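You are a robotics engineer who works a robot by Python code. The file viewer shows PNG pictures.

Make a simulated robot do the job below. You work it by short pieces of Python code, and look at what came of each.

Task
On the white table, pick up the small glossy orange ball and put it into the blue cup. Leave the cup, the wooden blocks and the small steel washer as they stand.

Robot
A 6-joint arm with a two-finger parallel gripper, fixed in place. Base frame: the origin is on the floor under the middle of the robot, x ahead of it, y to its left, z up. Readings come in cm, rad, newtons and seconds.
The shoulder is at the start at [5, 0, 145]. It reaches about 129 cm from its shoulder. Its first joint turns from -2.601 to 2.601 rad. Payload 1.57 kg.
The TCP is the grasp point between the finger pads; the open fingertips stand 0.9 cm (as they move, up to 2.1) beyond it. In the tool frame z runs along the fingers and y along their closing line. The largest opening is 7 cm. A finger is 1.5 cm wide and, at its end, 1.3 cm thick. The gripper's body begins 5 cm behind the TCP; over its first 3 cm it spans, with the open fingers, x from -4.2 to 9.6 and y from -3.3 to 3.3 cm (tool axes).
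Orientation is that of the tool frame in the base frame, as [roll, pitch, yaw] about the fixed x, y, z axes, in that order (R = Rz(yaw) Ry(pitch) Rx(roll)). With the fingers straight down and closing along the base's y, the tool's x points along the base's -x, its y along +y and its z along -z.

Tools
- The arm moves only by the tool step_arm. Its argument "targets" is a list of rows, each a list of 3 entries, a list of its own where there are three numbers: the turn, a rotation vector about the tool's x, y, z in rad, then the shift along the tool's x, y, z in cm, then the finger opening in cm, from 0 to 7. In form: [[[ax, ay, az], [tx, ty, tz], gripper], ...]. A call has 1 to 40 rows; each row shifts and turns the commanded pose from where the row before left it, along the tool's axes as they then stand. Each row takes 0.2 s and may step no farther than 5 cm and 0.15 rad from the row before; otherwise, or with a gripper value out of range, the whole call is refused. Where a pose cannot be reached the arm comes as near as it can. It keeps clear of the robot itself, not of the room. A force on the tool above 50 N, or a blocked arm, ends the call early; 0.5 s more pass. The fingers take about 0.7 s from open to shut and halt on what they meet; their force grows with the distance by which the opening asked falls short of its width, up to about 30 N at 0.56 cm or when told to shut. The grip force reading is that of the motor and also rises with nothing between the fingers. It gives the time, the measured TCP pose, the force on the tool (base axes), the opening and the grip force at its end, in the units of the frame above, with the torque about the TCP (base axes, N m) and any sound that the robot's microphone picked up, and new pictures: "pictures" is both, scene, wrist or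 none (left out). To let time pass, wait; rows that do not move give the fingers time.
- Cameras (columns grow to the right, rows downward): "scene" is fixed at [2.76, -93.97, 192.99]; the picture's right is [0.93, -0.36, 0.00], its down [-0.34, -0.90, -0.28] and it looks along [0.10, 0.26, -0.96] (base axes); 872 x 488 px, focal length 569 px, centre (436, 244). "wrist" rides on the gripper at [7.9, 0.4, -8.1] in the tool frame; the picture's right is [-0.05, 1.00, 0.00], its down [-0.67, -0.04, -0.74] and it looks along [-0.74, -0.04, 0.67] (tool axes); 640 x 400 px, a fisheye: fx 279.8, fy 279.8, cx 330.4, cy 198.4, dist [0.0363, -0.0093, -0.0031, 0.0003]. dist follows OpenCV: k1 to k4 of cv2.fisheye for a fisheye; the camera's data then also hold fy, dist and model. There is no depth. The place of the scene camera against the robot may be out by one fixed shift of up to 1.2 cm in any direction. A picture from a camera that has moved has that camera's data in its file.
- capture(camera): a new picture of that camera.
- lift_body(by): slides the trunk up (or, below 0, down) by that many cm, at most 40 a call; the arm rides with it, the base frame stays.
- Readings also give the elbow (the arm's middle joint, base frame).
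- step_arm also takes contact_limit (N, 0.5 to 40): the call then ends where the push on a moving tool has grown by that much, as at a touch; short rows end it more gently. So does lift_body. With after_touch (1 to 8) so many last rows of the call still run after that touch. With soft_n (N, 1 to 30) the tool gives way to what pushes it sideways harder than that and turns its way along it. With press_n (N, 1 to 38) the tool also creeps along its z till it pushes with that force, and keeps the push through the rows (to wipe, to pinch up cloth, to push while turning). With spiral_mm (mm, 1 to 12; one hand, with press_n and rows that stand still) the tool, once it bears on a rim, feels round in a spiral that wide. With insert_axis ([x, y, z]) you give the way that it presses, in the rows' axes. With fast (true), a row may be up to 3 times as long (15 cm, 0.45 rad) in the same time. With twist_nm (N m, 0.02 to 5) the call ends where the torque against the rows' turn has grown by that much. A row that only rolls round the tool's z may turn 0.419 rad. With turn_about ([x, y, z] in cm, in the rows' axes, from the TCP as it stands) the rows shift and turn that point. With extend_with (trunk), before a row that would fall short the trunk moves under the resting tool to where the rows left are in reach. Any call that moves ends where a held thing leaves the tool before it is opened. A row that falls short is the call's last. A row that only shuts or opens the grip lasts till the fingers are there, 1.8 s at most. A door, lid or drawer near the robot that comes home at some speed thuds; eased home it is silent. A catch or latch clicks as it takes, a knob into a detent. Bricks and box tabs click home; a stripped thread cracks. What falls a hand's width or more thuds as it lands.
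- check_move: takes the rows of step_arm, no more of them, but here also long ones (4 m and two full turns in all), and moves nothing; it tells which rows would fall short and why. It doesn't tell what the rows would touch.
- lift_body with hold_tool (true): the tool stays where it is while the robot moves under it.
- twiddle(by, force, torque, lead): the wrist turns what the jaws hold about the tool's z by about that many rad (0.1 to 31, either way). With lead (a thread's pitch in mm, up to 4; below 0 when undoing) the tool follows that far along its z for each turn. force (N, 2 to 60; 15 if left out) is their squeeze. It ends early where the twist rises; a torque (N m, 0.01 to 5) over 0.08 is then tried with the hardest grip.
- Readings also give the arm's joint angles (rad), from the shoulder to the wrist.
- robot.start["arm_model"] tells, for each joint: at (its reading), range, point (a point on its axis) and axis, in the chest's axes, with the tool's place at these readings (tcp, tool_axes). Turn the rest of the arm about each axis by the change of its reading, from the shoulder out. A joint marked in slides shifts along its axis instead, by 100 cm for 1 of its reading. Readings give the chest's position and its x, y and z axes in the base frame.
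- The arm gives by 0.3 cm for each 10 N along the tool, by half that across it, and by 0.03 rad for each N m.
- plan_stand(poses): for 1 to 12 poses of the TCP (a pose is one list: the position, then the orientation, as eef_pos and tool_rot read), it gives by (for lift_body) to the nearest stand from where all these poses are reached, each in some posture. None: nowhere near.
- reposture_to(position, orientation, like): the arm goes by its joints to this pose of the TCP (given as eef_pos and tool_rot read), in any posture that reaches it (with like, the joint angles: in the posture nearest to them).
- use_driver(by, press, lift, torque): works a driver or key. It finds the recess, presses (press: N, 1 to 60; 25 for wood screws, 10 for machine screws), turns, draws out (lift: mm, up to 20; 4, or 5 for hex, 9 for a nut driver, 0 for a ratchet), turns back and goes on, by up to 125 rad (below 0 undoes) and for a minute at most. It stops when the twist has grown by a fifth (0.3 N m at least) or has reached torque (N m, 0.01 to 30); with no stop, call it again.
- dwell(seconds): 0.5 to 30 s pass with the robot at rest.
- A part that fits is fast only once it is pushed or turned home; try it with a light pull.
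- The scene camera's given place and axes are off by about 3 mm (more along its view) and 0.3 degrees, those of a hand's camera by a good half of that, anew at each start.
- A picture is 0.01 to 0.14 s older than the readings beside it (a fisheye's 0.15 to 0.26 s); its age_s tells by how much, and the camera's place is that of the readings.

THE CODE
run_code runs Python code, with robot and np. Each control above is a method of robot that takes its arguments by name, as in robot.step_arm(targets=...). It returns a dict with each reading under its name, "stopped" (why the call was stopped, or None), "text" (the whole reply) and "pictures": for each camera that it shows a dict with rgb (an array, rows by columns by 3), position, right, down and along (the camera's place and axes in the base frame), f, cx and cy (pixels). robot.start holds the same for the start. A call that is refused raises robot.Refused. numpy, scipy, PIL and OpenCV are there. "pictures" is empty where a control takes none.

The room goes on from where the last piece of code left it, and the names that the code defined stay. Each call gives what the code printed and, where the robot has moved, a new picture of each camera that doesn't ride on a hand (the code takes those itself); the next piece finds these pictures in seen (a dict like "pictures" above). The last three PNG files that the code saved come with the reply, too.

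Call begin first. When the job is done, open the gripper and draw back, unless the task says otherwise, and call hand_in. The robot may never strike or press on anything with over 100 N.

Request:
begin()

```text
The code runs in /workdir/runs/start0.
time_s: 0.0
eef_pos: [33.08, -54.79, 126.31]
tool_rot: [-3.141, 0.001, -3.141]
wrist_force: [0.6, 0.2, 0.0]
torque: [-0.02, 0.04, -0.01]
finger_gap: 6.96
grasp_force: 0.1
joint angles: [1.098, 0.0, 0.084, 0.052, 0.0, -1.571, -1.098]
elbow: [28.25, -46.24, 145.09]
trunk travel left (down, up): [-94.5, 2.5]
chest position: [-0.03, 0.05, 144.93]
chest axes: [[1.0, 0.0, 0.0002], [0.0, 1.0, 0.0], [-0.0002, 0.0, 1.0]]
at 0 s; pictures: scene
```

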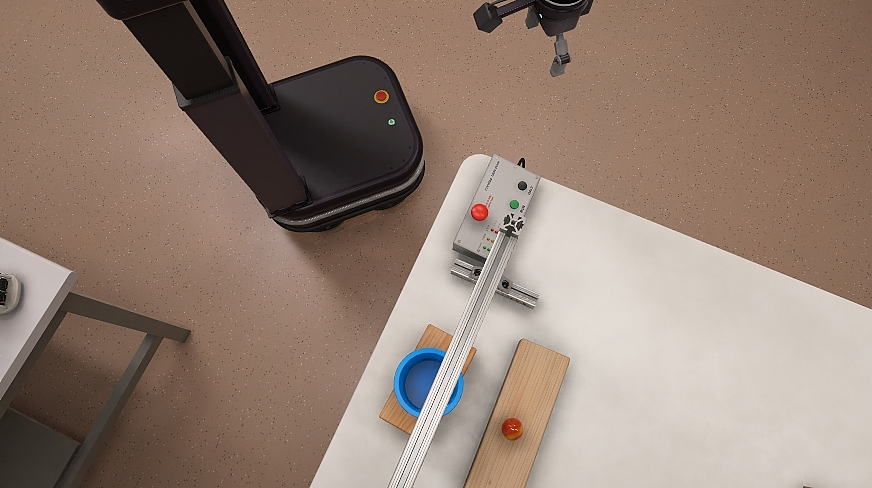

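```python
from PIL import Image
import json
print({k:(v if k!='pictures' else list(v.keys())) for k,v in robot.start.items()})
r=robot.capture(camera='scene'); p=r['pictures']['scene']
Image.fromarray(p['rgb']).crop((330,130,660,488)).resize((1320,1432),Image.LANCZOS).save('s.png')
print({k:v for k,v in p.items() if k!='rgb'})
r=robot.capture(camera='wrist'); p=r['pictures']['wrist']
Image.fromarray(p['rgb']).resize((1280,800),Image.LANCZOS).save('w.png')
print({k:v for k,v in p.items() if k!='rgb'})
```

```text
{'stopped': None, 'text': 'time_s: 0.0\neef_pos: [33.08, -54.79, 126.31]\ntool_rot: [-3.141, 0.001, -3.141]\nwrist_force: [0.6, 0.2, 0.0]\ntorque: [-0.02, 0.04, -0.01]\nfinger_gap: 6.96\ngrasp_force: 0.1\njoint angles: [1.098, 0.0, 0.084, 0.052, 0.0, -1.571, -1.098]\nelbow: [28.25, -46.24, 145.09]\ntrunk travel left (down, up): [-94.5, 2.5]\nchest position: [-0.03, 0.05, 144.93]\nchest axes: [[1.0, 0.0, 0.0002], [0.0, 1.0, 0.0], [-0.0002, 0.0, 1.0]]', 'time_s': 0.0, 'eef_pos': [33.08, -54.79, 126.31], 'tool_rot': [-3.141, 0.001, -3.141], 'wrist_force': [0.6, 0.2, 0.0], 'torque': [-0.02, 0.04, -0.01], 'finger_gap': 6.96, 'grasp_force': 0.1, 'joint angles': [1.098, 0.0, 0.084, 0.052, 0.0, -1.571, -1.098], 'elbow': [28.25, -46.24, 145.09], 'trunk travel left (down, up)': [-94.5, 2.5], 'chest position': [-0.03, 0.05, 144.93], 'chest axes': [[1.0, 0.0, 0.0002], [0.0, 1.0, 0.0], [-0.0002, 0.0, 1.0]], 'pictures': ['scene', 'wrist'], 'arm_model': {'at': [1.09729, 0.00017, 0.08308, 0.05271, 0.0, -1.5708, -1.09711], 'range': [[-2.56563, 2.56563], [0.0, 0.0], [0.0, 0.31416], [0.0, 0.31416], [-2.86234, 2.86234], [-2.00713, 2.00713], [-3.00197, 3.00197]], 'point': [[5.02, 0.0, -10.99], [5.02, 0.0, 0.01], [25.23, -39.43, 0.01], [28.55, -45.91, 0.01], [28.55, -45.91, 0.01], [33.11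, -54.81, 0.01], [33.11, -54.81, -6.49]], 'axis': [[-0.0002, 0.0, -1.0], [0.0, 0.0, 0.0], [0.4561, -0.8899, 0.0], [0.4561, -0.8899, 0.0], [0.4561, -0.8899, 0.0], [-0.8899, -0.4561, 0.0002], [-0.0002, 0.0, -1.0]], 'slides': [False, False, True, True, False, False, False], 'tcp': [33.11, -54.81, -18.6], 'tool_axes': [[-1.0, 0.0001, 0.0002], [0.0001, 1.0, 0.0], [-0.0002, 0.0, -1.0]]}}
{'position': array([  2.76, -93.97, 192.99]), 'right': array([ 0.9335, -0.3586,  0.    ]), 'down': array([-0.3443, -0.8962, -0.2797]), 'along': array([ 0.1003,  0.261 , -0.9601]), 'f': 569.4, 'cx': 436.0, 'cy': 244.0, 'age_s': 0.089}
{'position': array([ 25.23, -54.38, 134.4 ]), 'right': array([5.360e-02, 9.986e-01, 2.000e-04]), 'down': array([ 0.6659, -0.0359,  0.7453]), 'along': array([ 0.7442, -0.0398, -0.6668]), 'f': 279.8, 'cx': 330.4, 'cy': 198.4, 'fy': 279.8, 'dist': array([ 0.0363, -0.0093, -0.0031,  0.0003]), 'model': 'fisheye', 'age_s': 0.213}
at 0 s; pictures: s.png, w.png
```

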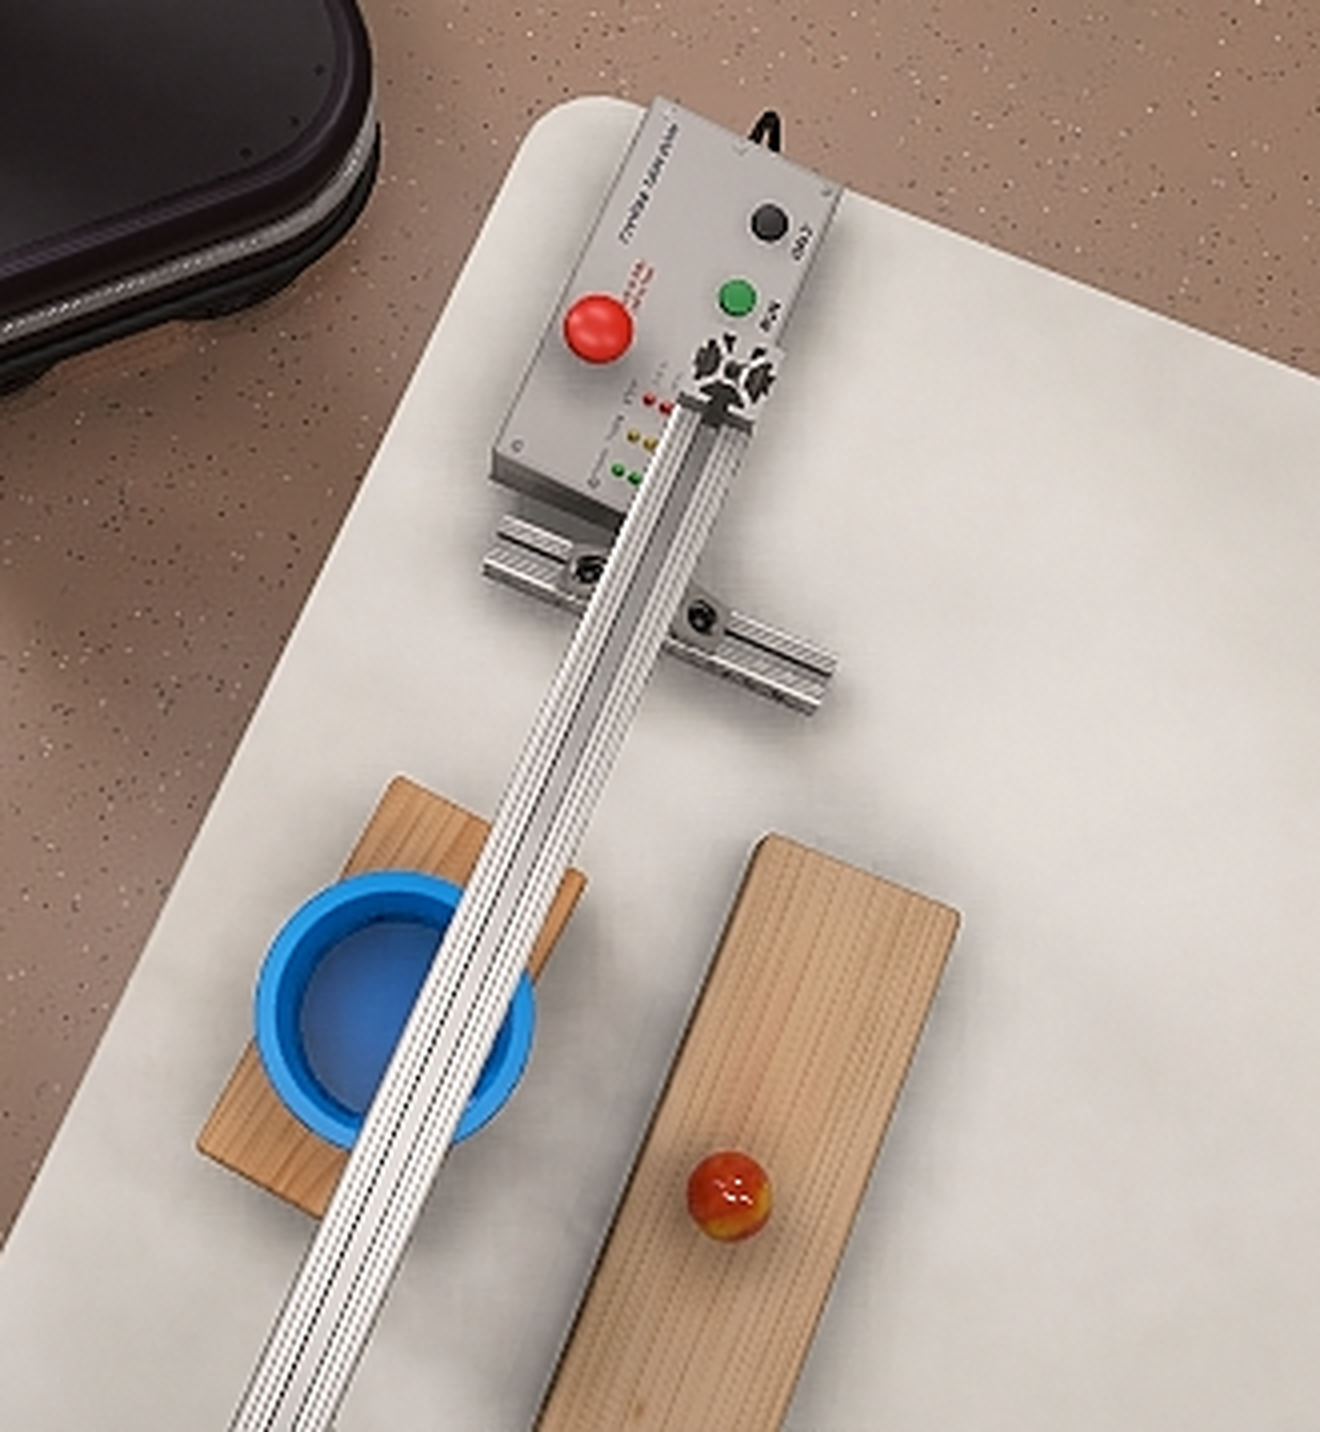

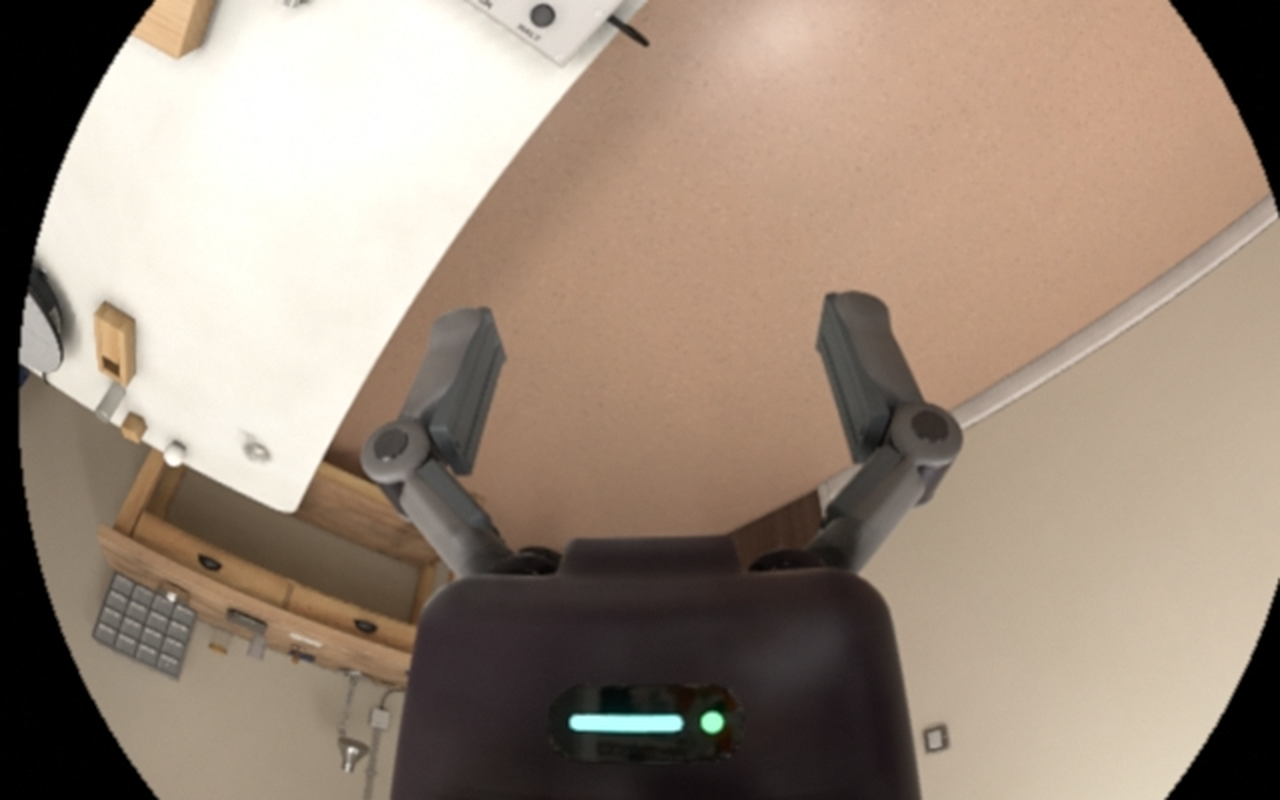

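```python
from scipy.spatial.transform import Rotation as Rot
import cv2
last=robot.start
def Rof(r): return Rot.from_euler('xyz',r['tool_rot']).as_matrix()
def show(r):
    print({k:r[k] for k in ['stopped','eef_pos','tool_rot','wrist_force','finger_gap','grasp_force','joint angles','chest position'] if k in r})
def rows_to(p0,R0,p1,R1,g,step=3.0,ang=0.12):
    p0=np.array(p0,float);p1=np.array(p1,float)
    rv=Rot.from_matrix(R0.T@R1).as_rotvec()
    n=int(max(1,np.ceil(np.linalg.norm(p1-p0)/step),np.ceil(np.linalg.norm(rv)/ang)))
    rows=[];R=R0.copy()
    for i in range(n):
        rows.append([list(map(float,rv/n)),list(map(float,R.T@((p1-p0)/n))),float(g)])
        R=R@Rot.from_rotvec(rv/n).as_matrix()
    return rows
def Rdown(az,tilt=0):
    # az: direction (deg) in which the camera looks (-x tool); tilt: fingers lean toward az
    a=np.radians(az);t=np.radians(tilt)
    h=np.array([np.cos(a),np.sin(a),0]);up=np.array([0,0,1.])
    z=-up*np.cos(t)+h*np.sin(t); x=-h*np.cos(t)-up*np.sin(t)
    return np.column_stack([x,np.cross(z,x),z])
cmd_p=np.array(last['eef_pos']);cmd_R=Rof(last)
def goto(p,R,g,step=3.0,ang=0.12,**kw):
    global last,cmd_p,cmd_R
    rows=rows_to(last['eef_pos'],Rof(last),p,R,g,step,ang)
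    last=robot.step_arm(targets=rows,**kw); show(last); return last
W={}
def wcap(name,scale=2):
    r=robot.capture(camera='wrist');p=r['pictures']['wrist'];W[name]=p
    Image.fromarray(p['rgb']).resize((640*scale,400*scale),Image.LANCZOS).save(name+'.png');return p
def ray(p,u,v):
    if p.get('model')=='fisheye':
        x=(u-p['cx'])/p['f'];y=(v-p['cy'])/p['fy'];td=np.hypot(x,y);th=td;k=p['dist']
        for _ in range(20): th=td/(1+k[0]*th**2+k[1]*th**4+k[2]*th**6+k[3]*th**8)
        s=np.sin(th)/max(td,1e-9);d=np.array([x*s,y*s,np.cos(th)])
    else:
        d=np.array([(u-p['cx'])/p['f'],(v-p['cy'])/p['f'],1.]);d/=np.linalg.norm(d)
    return np.array(p['position']),d[0]*p['right']+d[1]*p['down']+d[2]*p['along']
def proj(p,X):
    d=np.array(X,float)-p['position'];c=np.array([d@p['right'],d@p['down'],d@p['along']])
    if p.get('model')=='fisheye':
        r=np.hypot(c[0],c[1]);th=np.arctan2(r,c[2]);k=p['dist'];td=th*(1+k[0]*th**2+k[1]*th**4+k[2]*th**6+k[3]*th**8)
        return np.array([p['cx']+p['f']*td*c[0]/r,p['cy']+p['fy']*td*c[1]/r])
    return np.array([p['cx']+p['f']*c[0]/c[2],p['cy']+p['f']*c[1]/c[2]])
def tri(*obs):
    A=np.zeros((3,3));b=np.zeros(3);rs=[ray(*o) for o in obs]
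    for o,d in rs:
        M=np.eye(3)-np.outer(d,d);A+=M;b+=M@o
    X=np.linalg.solve(A,b)
    return X.round(2),[round(float(np.linalg.norm(np.cross(X-o,d))),2) for o,d in rs]
def atz(p,u,v,z):
    o,d=ray(p,u,v);return (o+d*(z-o[2])/d[2]).round(2)
S0=robot.start['pictures']['scene']
W['w0']=robot.start['pictures']['wrist']
goto(last['eef_pos'],Rdown(-115),7)
wcap('w1')
```

```text
{'stopped': None, 'eef_pos': [33.05, -54.77, 126.31], 'tool_rot': [-3.14, -0.001, 1.13], 'wrist_force': [-0.1, -0.4, -0.1], 'finger_gap': 6.96, 'grasp_force': 0.0, 'joint angles': [1.098, 0.0, 0.082, 0.054, -0.002, -1.573, 0.915], 'chest position': [-0.04, 0.04, 144.93]}
at 4 s; pictures: scene, w1.png
```

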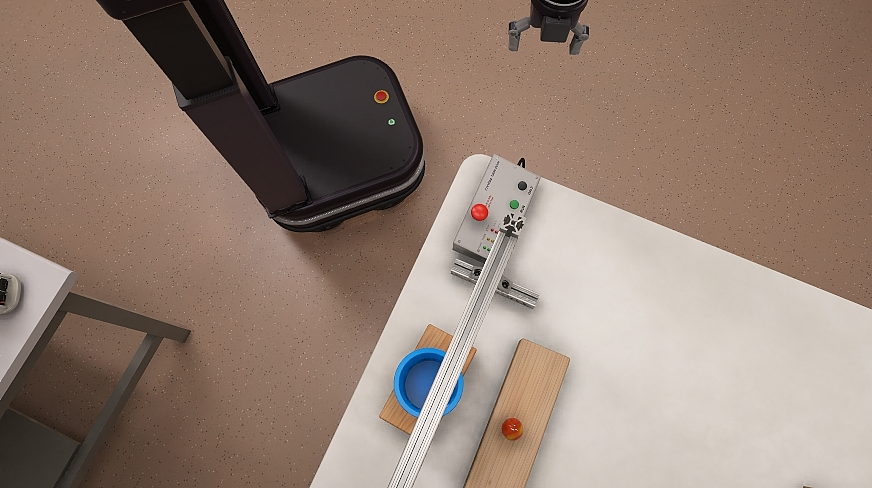

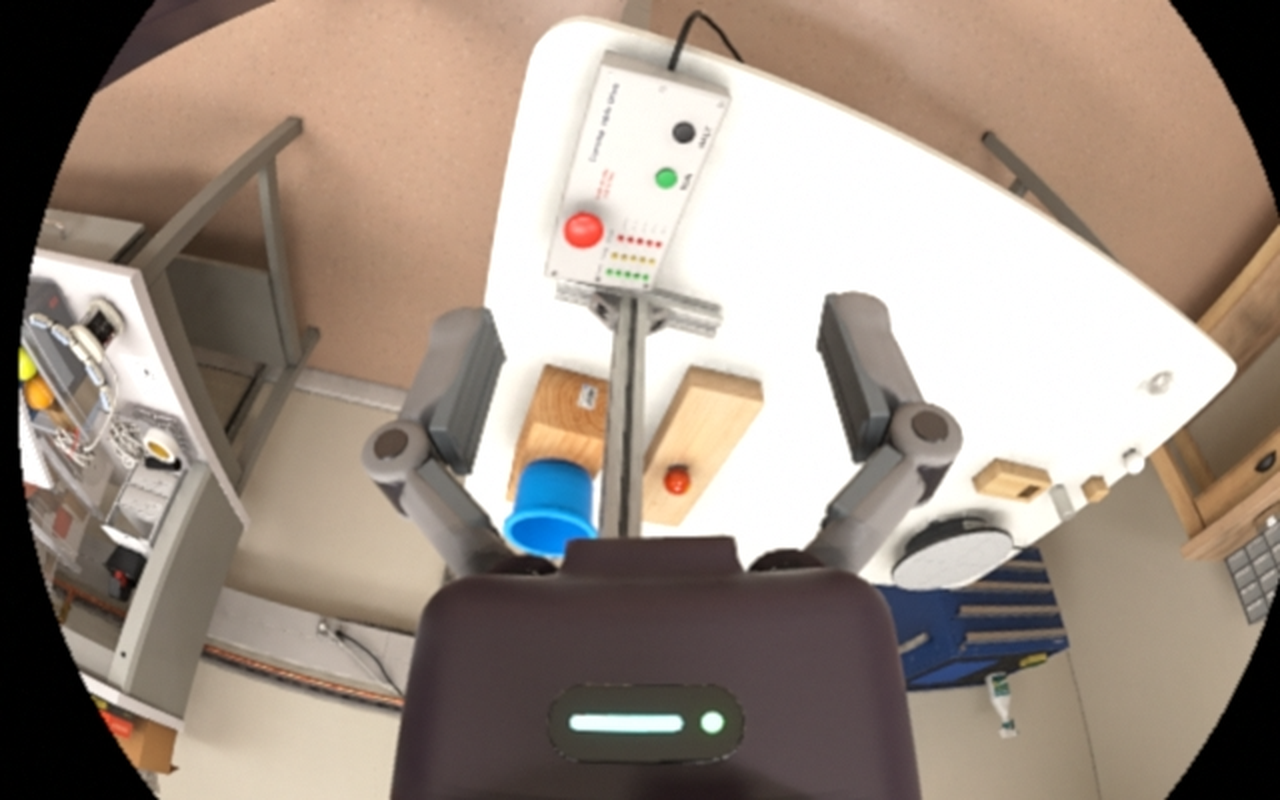

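```python
w=W['w1']
print('ball',tri((S0,512.5,429),(w,677/2,480/2)))
print('red btn',tri((S0,479.7,212.3),(w,583/2,230/2)))
print('green',tri((S0,514.3,204.5),(w,666/2,178/2)))
print('plank c1',tri((S0,522,338),(w,692/2,368/2)), tri((S0,570,358),(w,762/2,398/2)))
print('block c1',tri((S0,430,324),(w,535/2,415/2)))
rows=rows_to(last['eef_pos'],Rof(last),last['eef_pos'],Rdown(-115,28),7)
print(robot.check_move(targets=rows)['text'])
```

```text
ball (array([  12.08, -100.46,   96.59]), [1.31, 1.31])
red btn (array([ 21.55, -64.92,  97.64]), [0.67, 0.67])
green (array([ 28.53, -65.14,  95.11]), [0.61, 0.61])
plank c1 (array([ 20.31, -87.53,  92.24]), [1.06, 1.06]) (array([ 26.02, -93.71,  94.17]), [1.24, 1.24])
block c1 (array([  5.96, -80.14,  98.61]), [1.05, 1.05])
would fall short: row 5 (row 5: the arm can't take that pose from this posture; short by 0.2 cm and 0.052 rad; no clear posture reaches the last pose from here; it does with the tool turned by [0.471, -0.227, 0.0] rad about the base axes; with extend_with the robot looks for a place from which the rows are in reach)
at 4 s; pictures: scene
```

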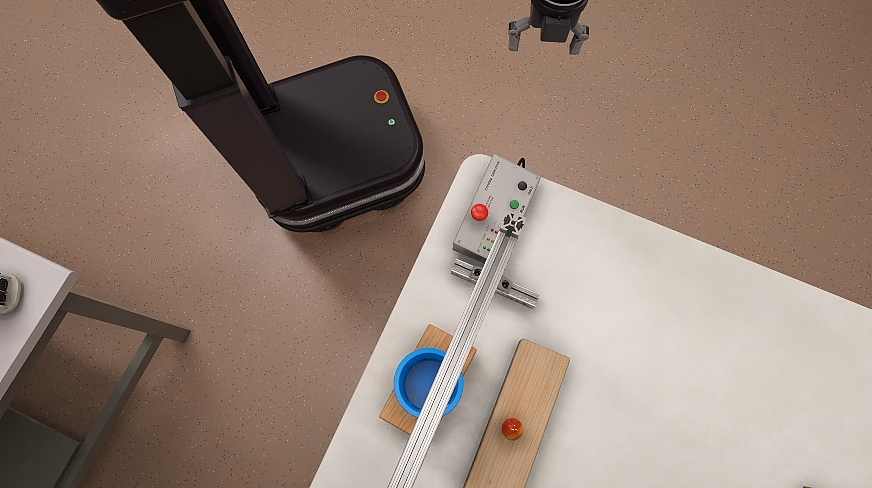

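```python
P=np.array(last['eef_pos']);R=Rof(last)
def chk(p,R1,p0=None,R0=None,step=3.0,ang=0.12):
    rows=rows_to(last['eef_pos'],Rof(last),p,R1,7,step,ang)
    t=robot.check_move(targets=rows)['text'];print(len(rows),t);return t
chk(P+[0,0,-3],R,step=1);chk(P+[0,0,-20],R,step=1);chk(P+[0,0,5],R,step=0.5)
chk(P+[0,0,2],Rdown(-115,28));chk(P+[0,0,2],Rdown(-100,28));chk(P+[0,0,4],Rdown(-100,40))
```

```text
3 would fall short: row 1, 2, 3 (row 1: the arm can't take that pose from this posture; short by 1.0 cm and 0.0 rad; no clear posture reaches the last pose from here; with extend_with the robot looks for a place from which the rows are in reach)
20 would fall short: row 1, 2, 3, 4, 5, 6, 7, 8, 9, 10, 11, 12, 13, 14, 15, 16, 17, 18, 19, 20 (row 1: the arm can't take that pose from this posture; short by 1.0 cm and 0.0 rad; the last pose is in reach with the trunk moved by -20.0 cm; with extend_with the robot looks for a place from which the rows are in reach)
10 would fall short: row 1, 2, 3, 4, 5, 6, 7, 8, 9, 10 (row 1: the arm can't take that pose from this posture; short by 0.5 cm and 0.0 rad; no clear posture reaches the last pose from here; with extend_with the robot looks for a place from which the rows are in reach)
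5 would fall short: row 1, 3 (row 1: the arm can't take that pose from this posture; short by 0.4 cm and 0.052 rad; no clear posture reaches the last pose from here; with extend_with the robot looks for a place from which the rows are in reach)
5 would fall short: row 1, 3 (row 1: the arm can't take that pose from this posture; short by 0.4 cm and 0.052 rad; no clear posture reaches the last pose from here; with extend_with the robot looks for a place from which the rows are in reach)
7 would fall short: row 1, 2, 3, 5 (row 1: the arm can't take that pose from this posture; short by 0.6 cm and 0.087 rad; no clear posture reaches the last pose from here; with extend_with the robot looks for a place from which the rows are in reach)
at 4 s; pictures: scene
```

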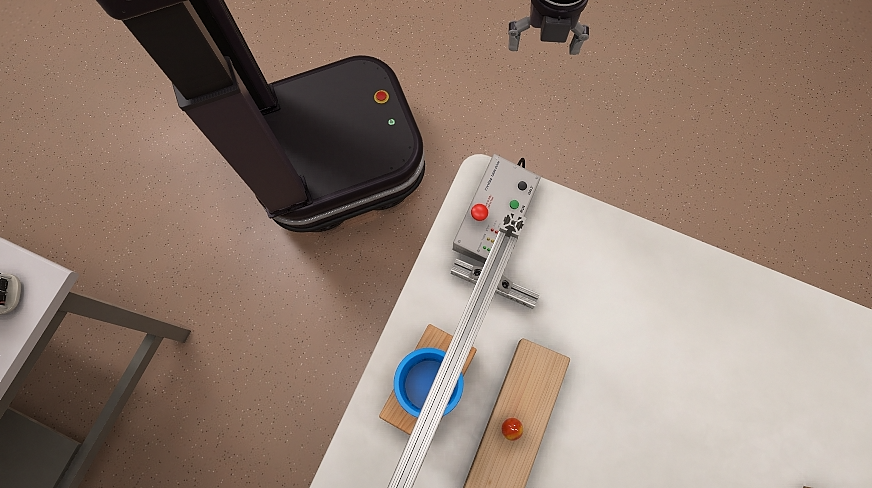

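```python
AM=robot.start['arm_model']
def fk(q,chest):
    T=np.eye(4)
    for i in range(7):
        d=q[i]-AM['at'][i];a=np.array(AM['axis'][i],float);pt=np.array(AM['point'][i],float)
        if np.linalg.norm(a)<0.5: continue
        a/=np.linalg.norm(a);M=np.eye(4)
        if AM['slides'][i]: M[:3,3]=a*d*100
        else:
            Rr=Rot.from_rotvec(a*d).as_matrix();M[:3,:3]=Rr;M[:3,3]=pt-Rr@pt
        T=T@M
    p=T[:3,:3]@np.array(AM['tcp'])+T[:3,3]+np.array(chest)
    R=T[:3,:3]@np.array(AM['tool_axes']).T
    return p,Rot.from_matrix(R).as_matrix()
print(fk(last['joint angles'],last['chest position']),Rof(last))
def jrows(q1,g,step=2.5,ang=0.1):
    q0=np.array(last['joint angles']);q1=np.array(q1,float);c=last['chest position']
    n=1
    while True:
        ps=[fk(q0+(q1-q0)*i/n,c) for i in range(n+1)]
        rows=[[list(map(float,Rot.from_matrix(a[1].T@b[1]).as_rotvec())),list(map(float,a[1].T@(b[0]-a[0]))),float(g)] for a,b in zip(ps,ps[1:])]
        if max(np.linalg.norm(r[0]) for r in rows)<=ang and max(np.linalg.norm(r[1]) for r in rows)<=step: return rows
        n+=1
def jgo(q1,g,step=2.5,ang=0.1,**kw):
    global last
    rows=jrows(q1,g,step,ang)
    last=robot.step_arm(targets=rows,**kw);show(last);return last
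def lift(by,**kw):
    global last
    last=robot.lift_body(by=by,**kw);show(last);return last
q=np.array(last['joint angles']);q1=q.copy();q1[5]=-1.1;q1[4]=0.3
print(fk(q1,last['chest position']))
q1[4]=-0.3
print(fk(q1,last['chest position']))
```

```text
(array([ 32.98540176, -54.79131829, 126.33010075]), array([[ 4.27861701e-01,  9.03839294e-01, -2.98253096e-03],
       [ 9.03844155e-01, -4.27860545e-01,  1.04757977e-03],
       [-3.29263560e-04, -3.14396244e-03, -9.99995004e-01]])) [[ 0.42665959  0.90441172 -0.00101376]
 [ 0.90441174 -0.42665783  0.00158393]
 [ 0.001      -0.00159265 -0.99999823]]
(array([ 41.24597196, -60.09306999, 129.09410963]), array([[ 0.49929035,  0.74586038,  0.44090978],
       [ 0.86591118, -0.41186078, -0.28384596],
       [-0.03011601,  0.52351026, -0.85148696]]))
(array([ 32.5193292 , -64.55791116, 129.09707489]), array([[ 0.35370838,  0.9349354 , -0.02803901],
       [ 0.79142653, -0.31512375, -0.52377578],
       [-0.49853228,  0.16307307, -0.85139459]]))
at 4 s; pictures: none, as the robot has not moved
```

```python
lift(2)
q1=np.array(last['joint angles']);q1[2]=0.03;q1[3]=0.02;q1[4]=-0.45;q1[5]=-1.15;q1[6]=0.75
print(fk(q1,last['chest position']))
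print(robot.check_move(targets=jrows(q1,7))['text'])
jgo(q1,7);wcap('w2')
```

```text
{'stopped': None, 'eef_pos': [33.02, -54.87, 128.24], 'tool_rot': [-3.141, 0.0, 1.134], 'wrist_force': [-0.3, 0.4, -0.7], 'finger_gap': 6.96, 'grasp_force': 0.1, 'joint angles': [1.098, 0.0, 0.082, 0.054, -0.002, -1.573, 0.913], 'chest position': [-0.16, -0.06, 146.92]}
(array([ 25.88616722, -57.38735948, 131.63690117]), array([[ 0.12642861,  0.97772027, -0.16756753],
       [ 0.81489321, -0.19869166, -0.54449121],
       [-0.56565436, -0.06771038, -0.82185792]]))
every row is in reach
{'stopped': None, 'eef_pos': [26.09, -57.43, 131.68], 'tool_rot': [-3.065, 0.599, 1.42], 'wrist_force': [-0.5, 0.5, 0.6], 'finger_gap': 6.96, 'grasp_force': 0.0, 'joint angles': [1.098, 0.0, 0.038, 0.012, -0.445, -1.148, 0.747], 'chest position': [-0.19, -0.03, 146.91]}
at 7 s; pictures: scene, w2.png
```

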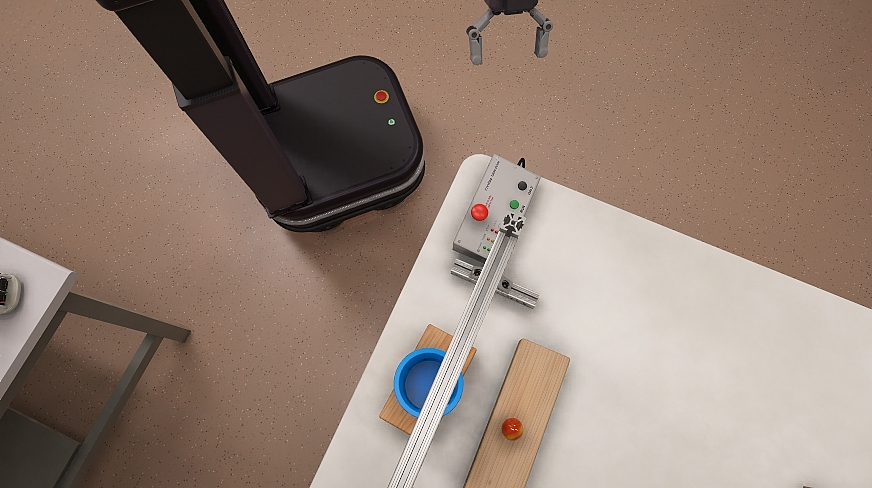

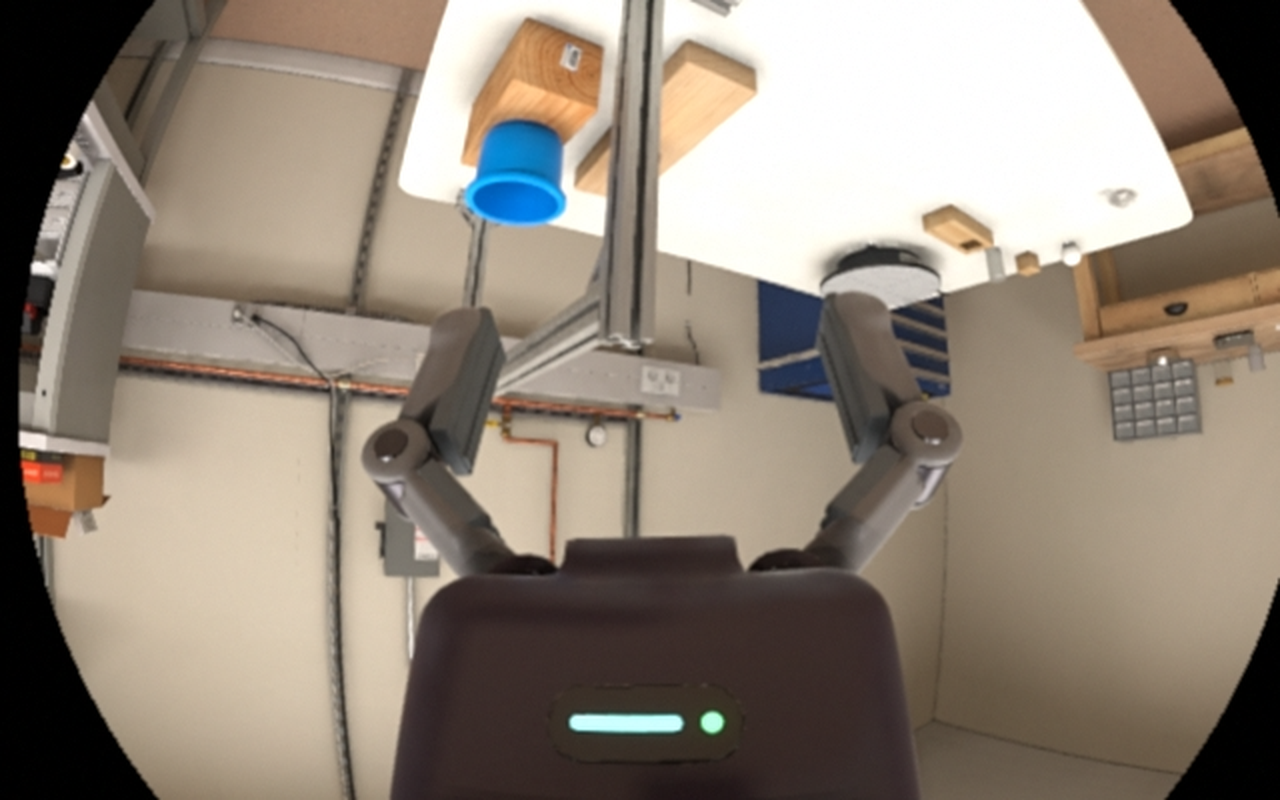

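```python
print('post top',tri((S0,513,222.5),(W['w2'],624/2,345/2)))
q1=np.array(last['joint angles']);q1[0]=1.65;q1[2]=0.03;q1[3]=0.02;q1[4]=0;q1[5]=-1.15;q1[6]=0.0
print(fk(q1,last['chest position']))
print(robot.check_move(targets=jrows(q1,7))['text'])
jgo(q1,7);wcap('w3')
```

```text
post top (array([ 19.19, -76.73, 126.84]), [0.27, 0.27])
(array([ 3.76167046e-02, -6.04539377e+01,  1.29940516e+02]), array([[ 7.20581215e-02,  9.96872287e-01, -3.24541338e-02],
       [ 9.09907203e-01, -7.90291633e-02, -4.07214039e-01],
       [-4.08505213e-01, -1.87171436e-04, -9.12755967e-01]]))
every row is in reach
{'stopped': None, 'eef_pos': [0.07, -60.3, 129.93], 'tool_rot': [-3.139, 0.425, 1.492], 'wrist_force': [-1.0, -0.2, -0.1], 'finger_gap': 6.96, 'grasp_force': 0.2, 'joint angles': [1.651, 0.0, 0.037, 0.012, -0.003, -1.147, 0.0], 'chest position': [-0.16, -0.06, 146.92]}
at 9 s; pictures: scene, w3.png
```

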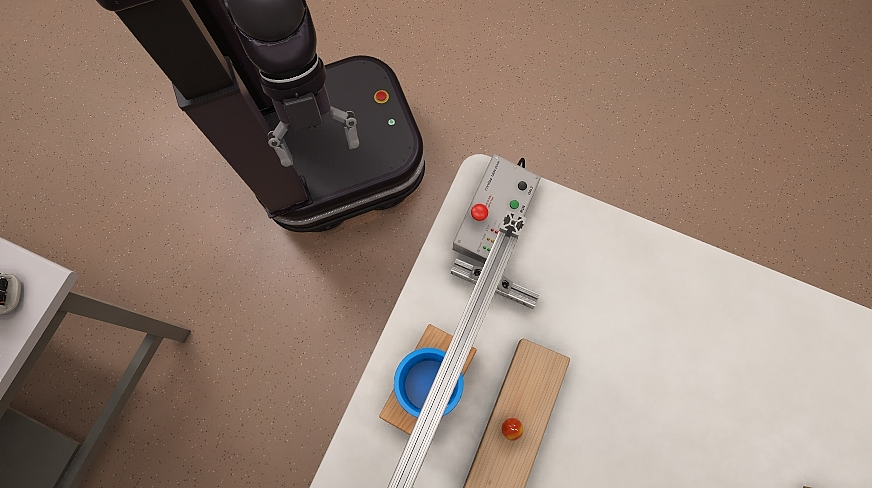

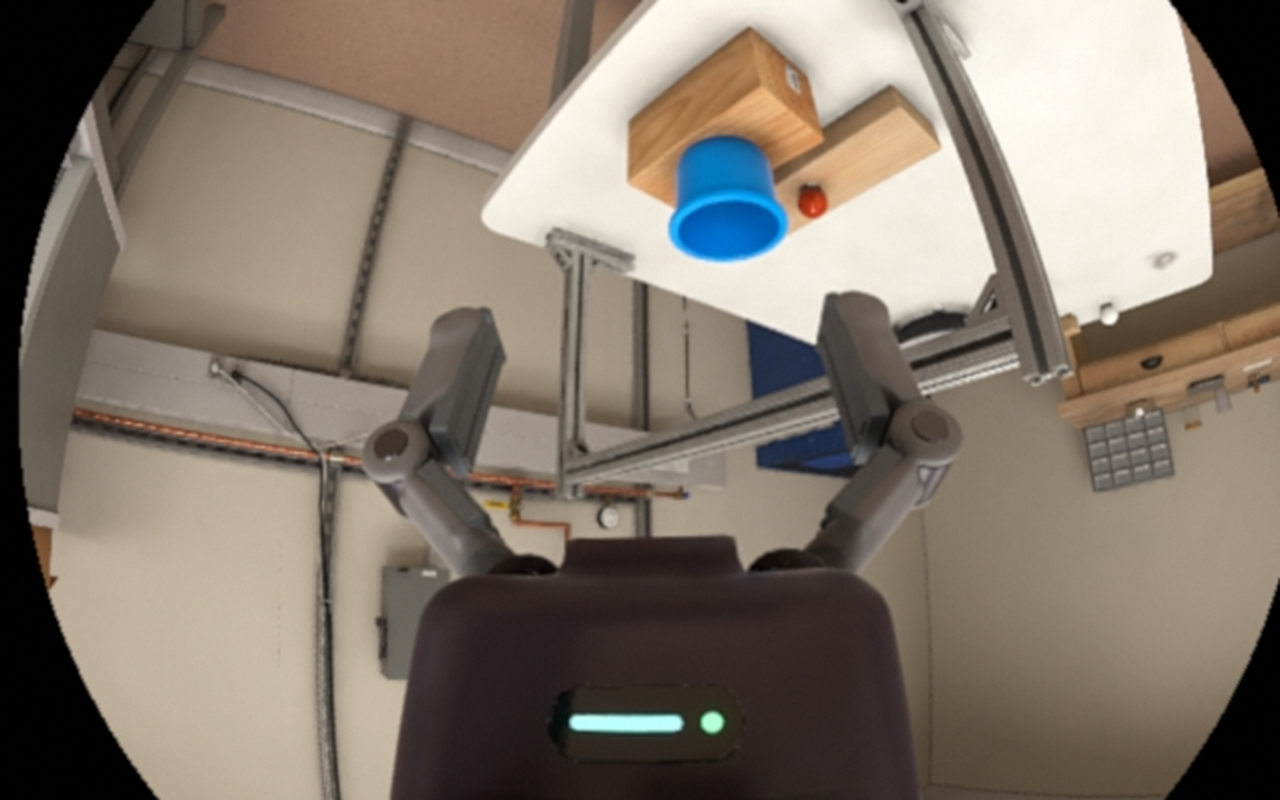

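```python
w1,w2,w3=W['w1'],W['w2'],W['w3']
def T2(*o): return tri(*[(p,u/2-0.25,v/2-0.25) for p,u,v in o])
print('post top',T2((w2,624,345),(w3,1048,374)))
print('ball',T2((w1,677,480),(w3,812,201)))
print('cup rim',T2((w2,516,198),(w3,727,227)))
print('block corner bottom',T2((w1,547,366),(w2,527,18),(w3,751,28)))
print('block corner top',T2((w2,513,77),(w3,759,84)))
print('plank corner',T2((w1,762,400),(w2,756,92),(w3,940,147)))
print('far foot',T2((w2,468,200),(w3,553,240)))
print('table corner',T2((w2,400,186),(w3,483,218)))
print('washer?',T2((w1,1158,381),(w2,1121,197),(w3,1163,260)))
Image.fromarray(w3['rgb']).crop((260,0,580,260)).resize((1280,1040),Image.LANCZOS).save('a.png')
Image.fromarray(w2['rgb']).crop((200,0,400,220)).resize((1000,1100),Image.LANCZOS).save('b.png')
Image.fromarray(S0['rgb']).crop((440,140,560,320)).resize((840,1260),Image.LANCZOS).rotate(-65,expand=True,resample=Image.BICUBIC).save('c.png')
```

```text
post top (array([ 18.97, -76.21, 126.31]), [0.54, 0.54])
ball (array([ 11.86, -98.03,  97.92]), [0.26, 0.26])
cup rim (array([  2.5 , -89.48, 107.86]), [0.8, 0.8])
block corner bottom (array([  6.07, -79.6 ,  93.26]), [1.04, 1.28, 0.28])
block corner top (array([  5.8 , -80.23, 100.75]), [0.75, 0.75])
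plank corner (array([ 25.39, -92.36,  96.01]), [0.91, 1.18, 0.3])
far foot (array([ -19.97, -111.41,   93.18]), [1.65, 1.65])
table corner (array([ -26.5 , -102.73,   94.11]), [1.34, 1.34])
washer? (array([  79.15, -118.66,   93.34]), [0.82, 1.14, 0.36])
at 9 s; pictures: a.png, b.png, c.png
```

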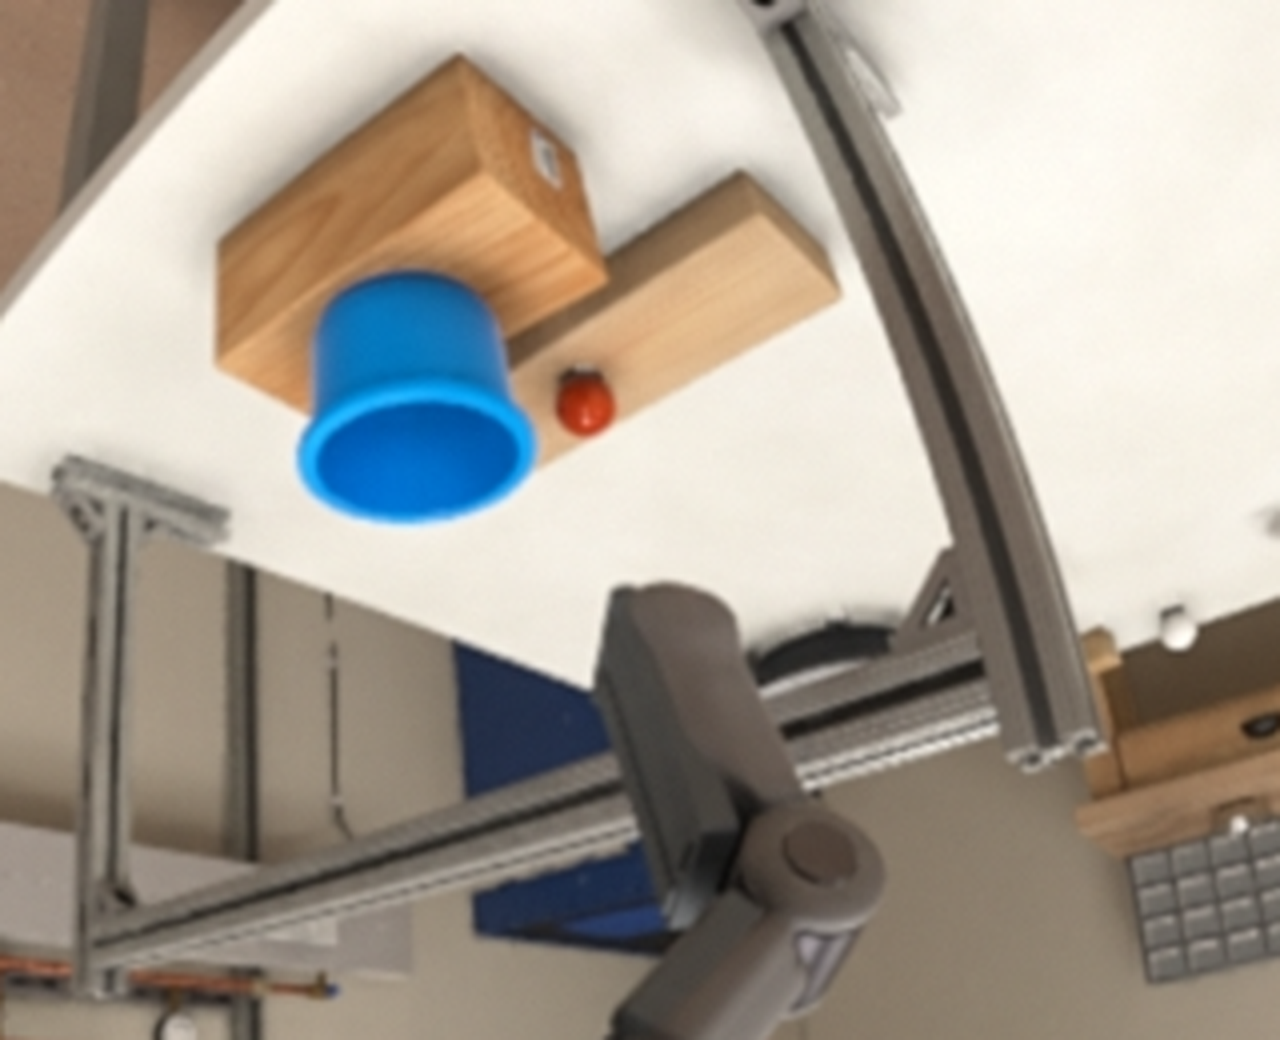

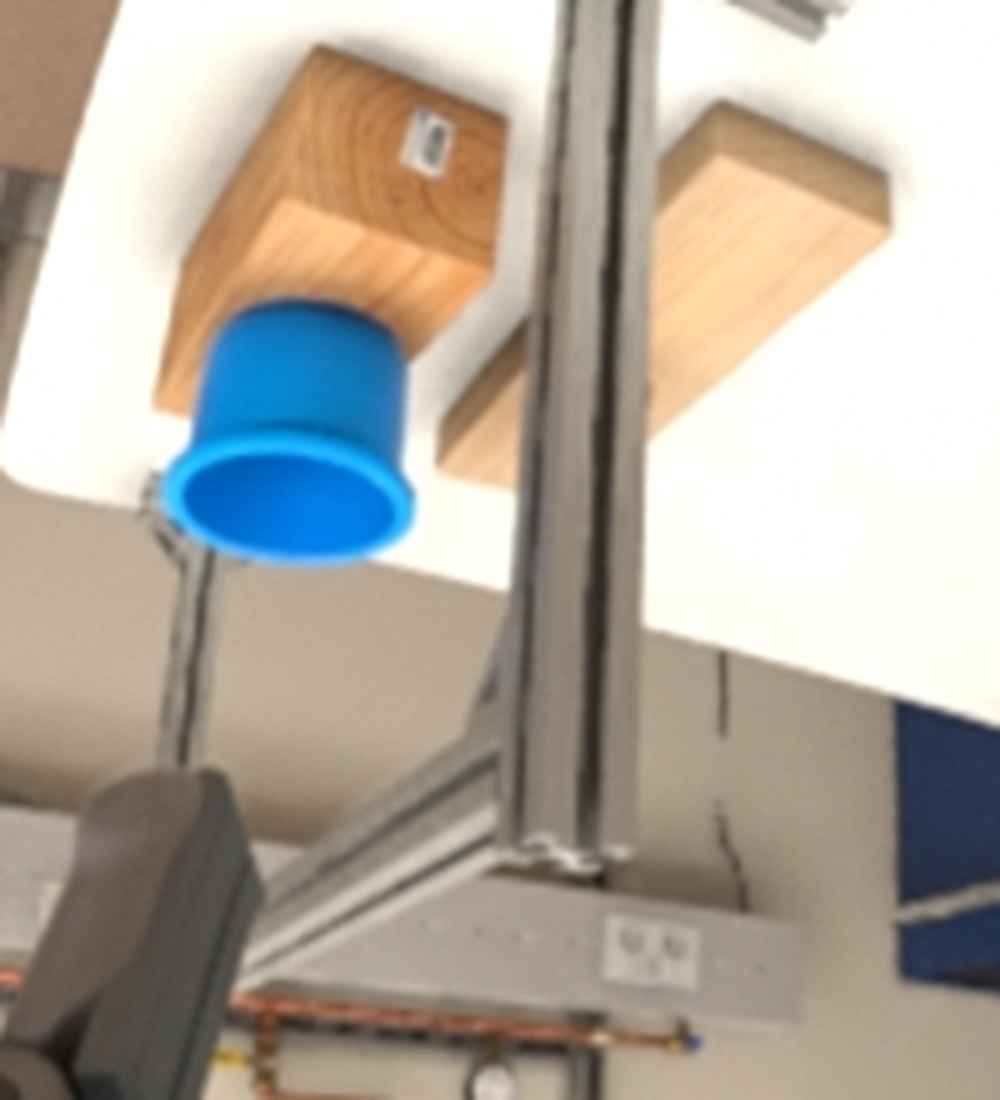

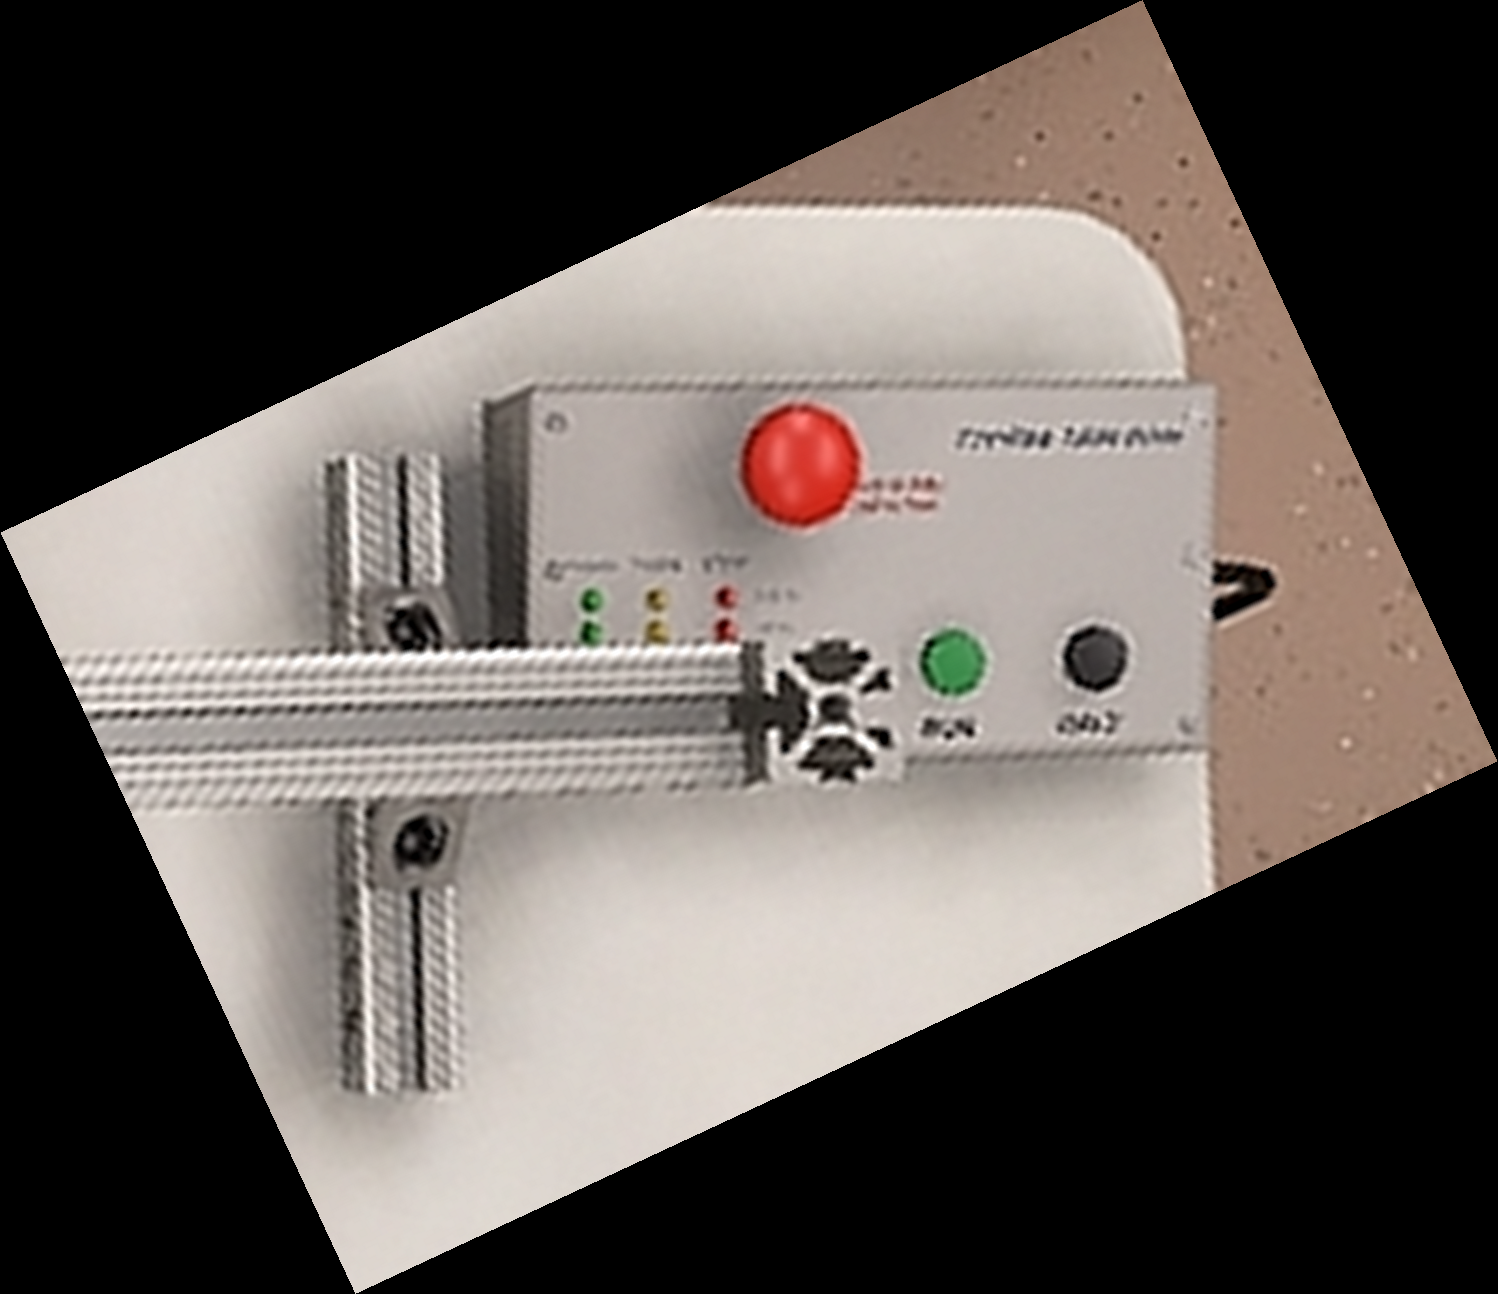

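```python
SC={}
def scap(name,box=None,scale=2):
    p=robot.capture(camera='scene')['pictures']['scene'];SC[name]=p
    im=Image.fromarray(p['rgb'])
    if box: im=im.crop(box)
    im.resize((int(im.width*scale),int(im.height*scale)),Image.LANCZOS).save(name+'.png');return p
q1=np.array(last['joint angles']);q1[4]=0;q1[5]=-0.1;q1[6]=0.0
print(robot.check_move(targets=jrows(q1,7))['text'])
jgo(q1,7)
q1=np.array(last['joint angles']);q1[0]=1.57;q1[2]=0.15;q1[3]=0.15;q1[4]=0;q1[5]=-0.1;q1[6]=0
print(robot.check_move(targets=jrows(q1,7))['text'])
jgo(q1,7);scap('s1')
```

```text
every row is in reach
{'stopped': None, 'eef_pos': [-0.79, -71.23, 145.02], 'tool_rot': [3.102, 1.47, 1.449], 'wrist_force': [-0.3, 0.5, 0.2], 'finger_gap': 6.96, 'grasp_force': 0.1, 'joint angles': [1.651, 0.0, 0.037, 0.012, 0.009, -0.101, -0.005], 'chest position': [-0.18, -0.05, 146.87]}
every row is in reach
{'stopped': None, 'eef_pos': [5.25, -96.67, 145.0], 'tool_rot': [-3.13, 1.473, 1.581], 'wrist_force': [-0.1, 1.1, -0.5], 'finger_gap': 6.96, 'grasp_force': 0.1, 'joint angles': [1.569, 0.0, 0.162, 0.14, -0.04, -0.098, 0.038], 'chest position': [0.05, -0.03, 147.04]}
at 15 s; pictures: scene, s1.png
```

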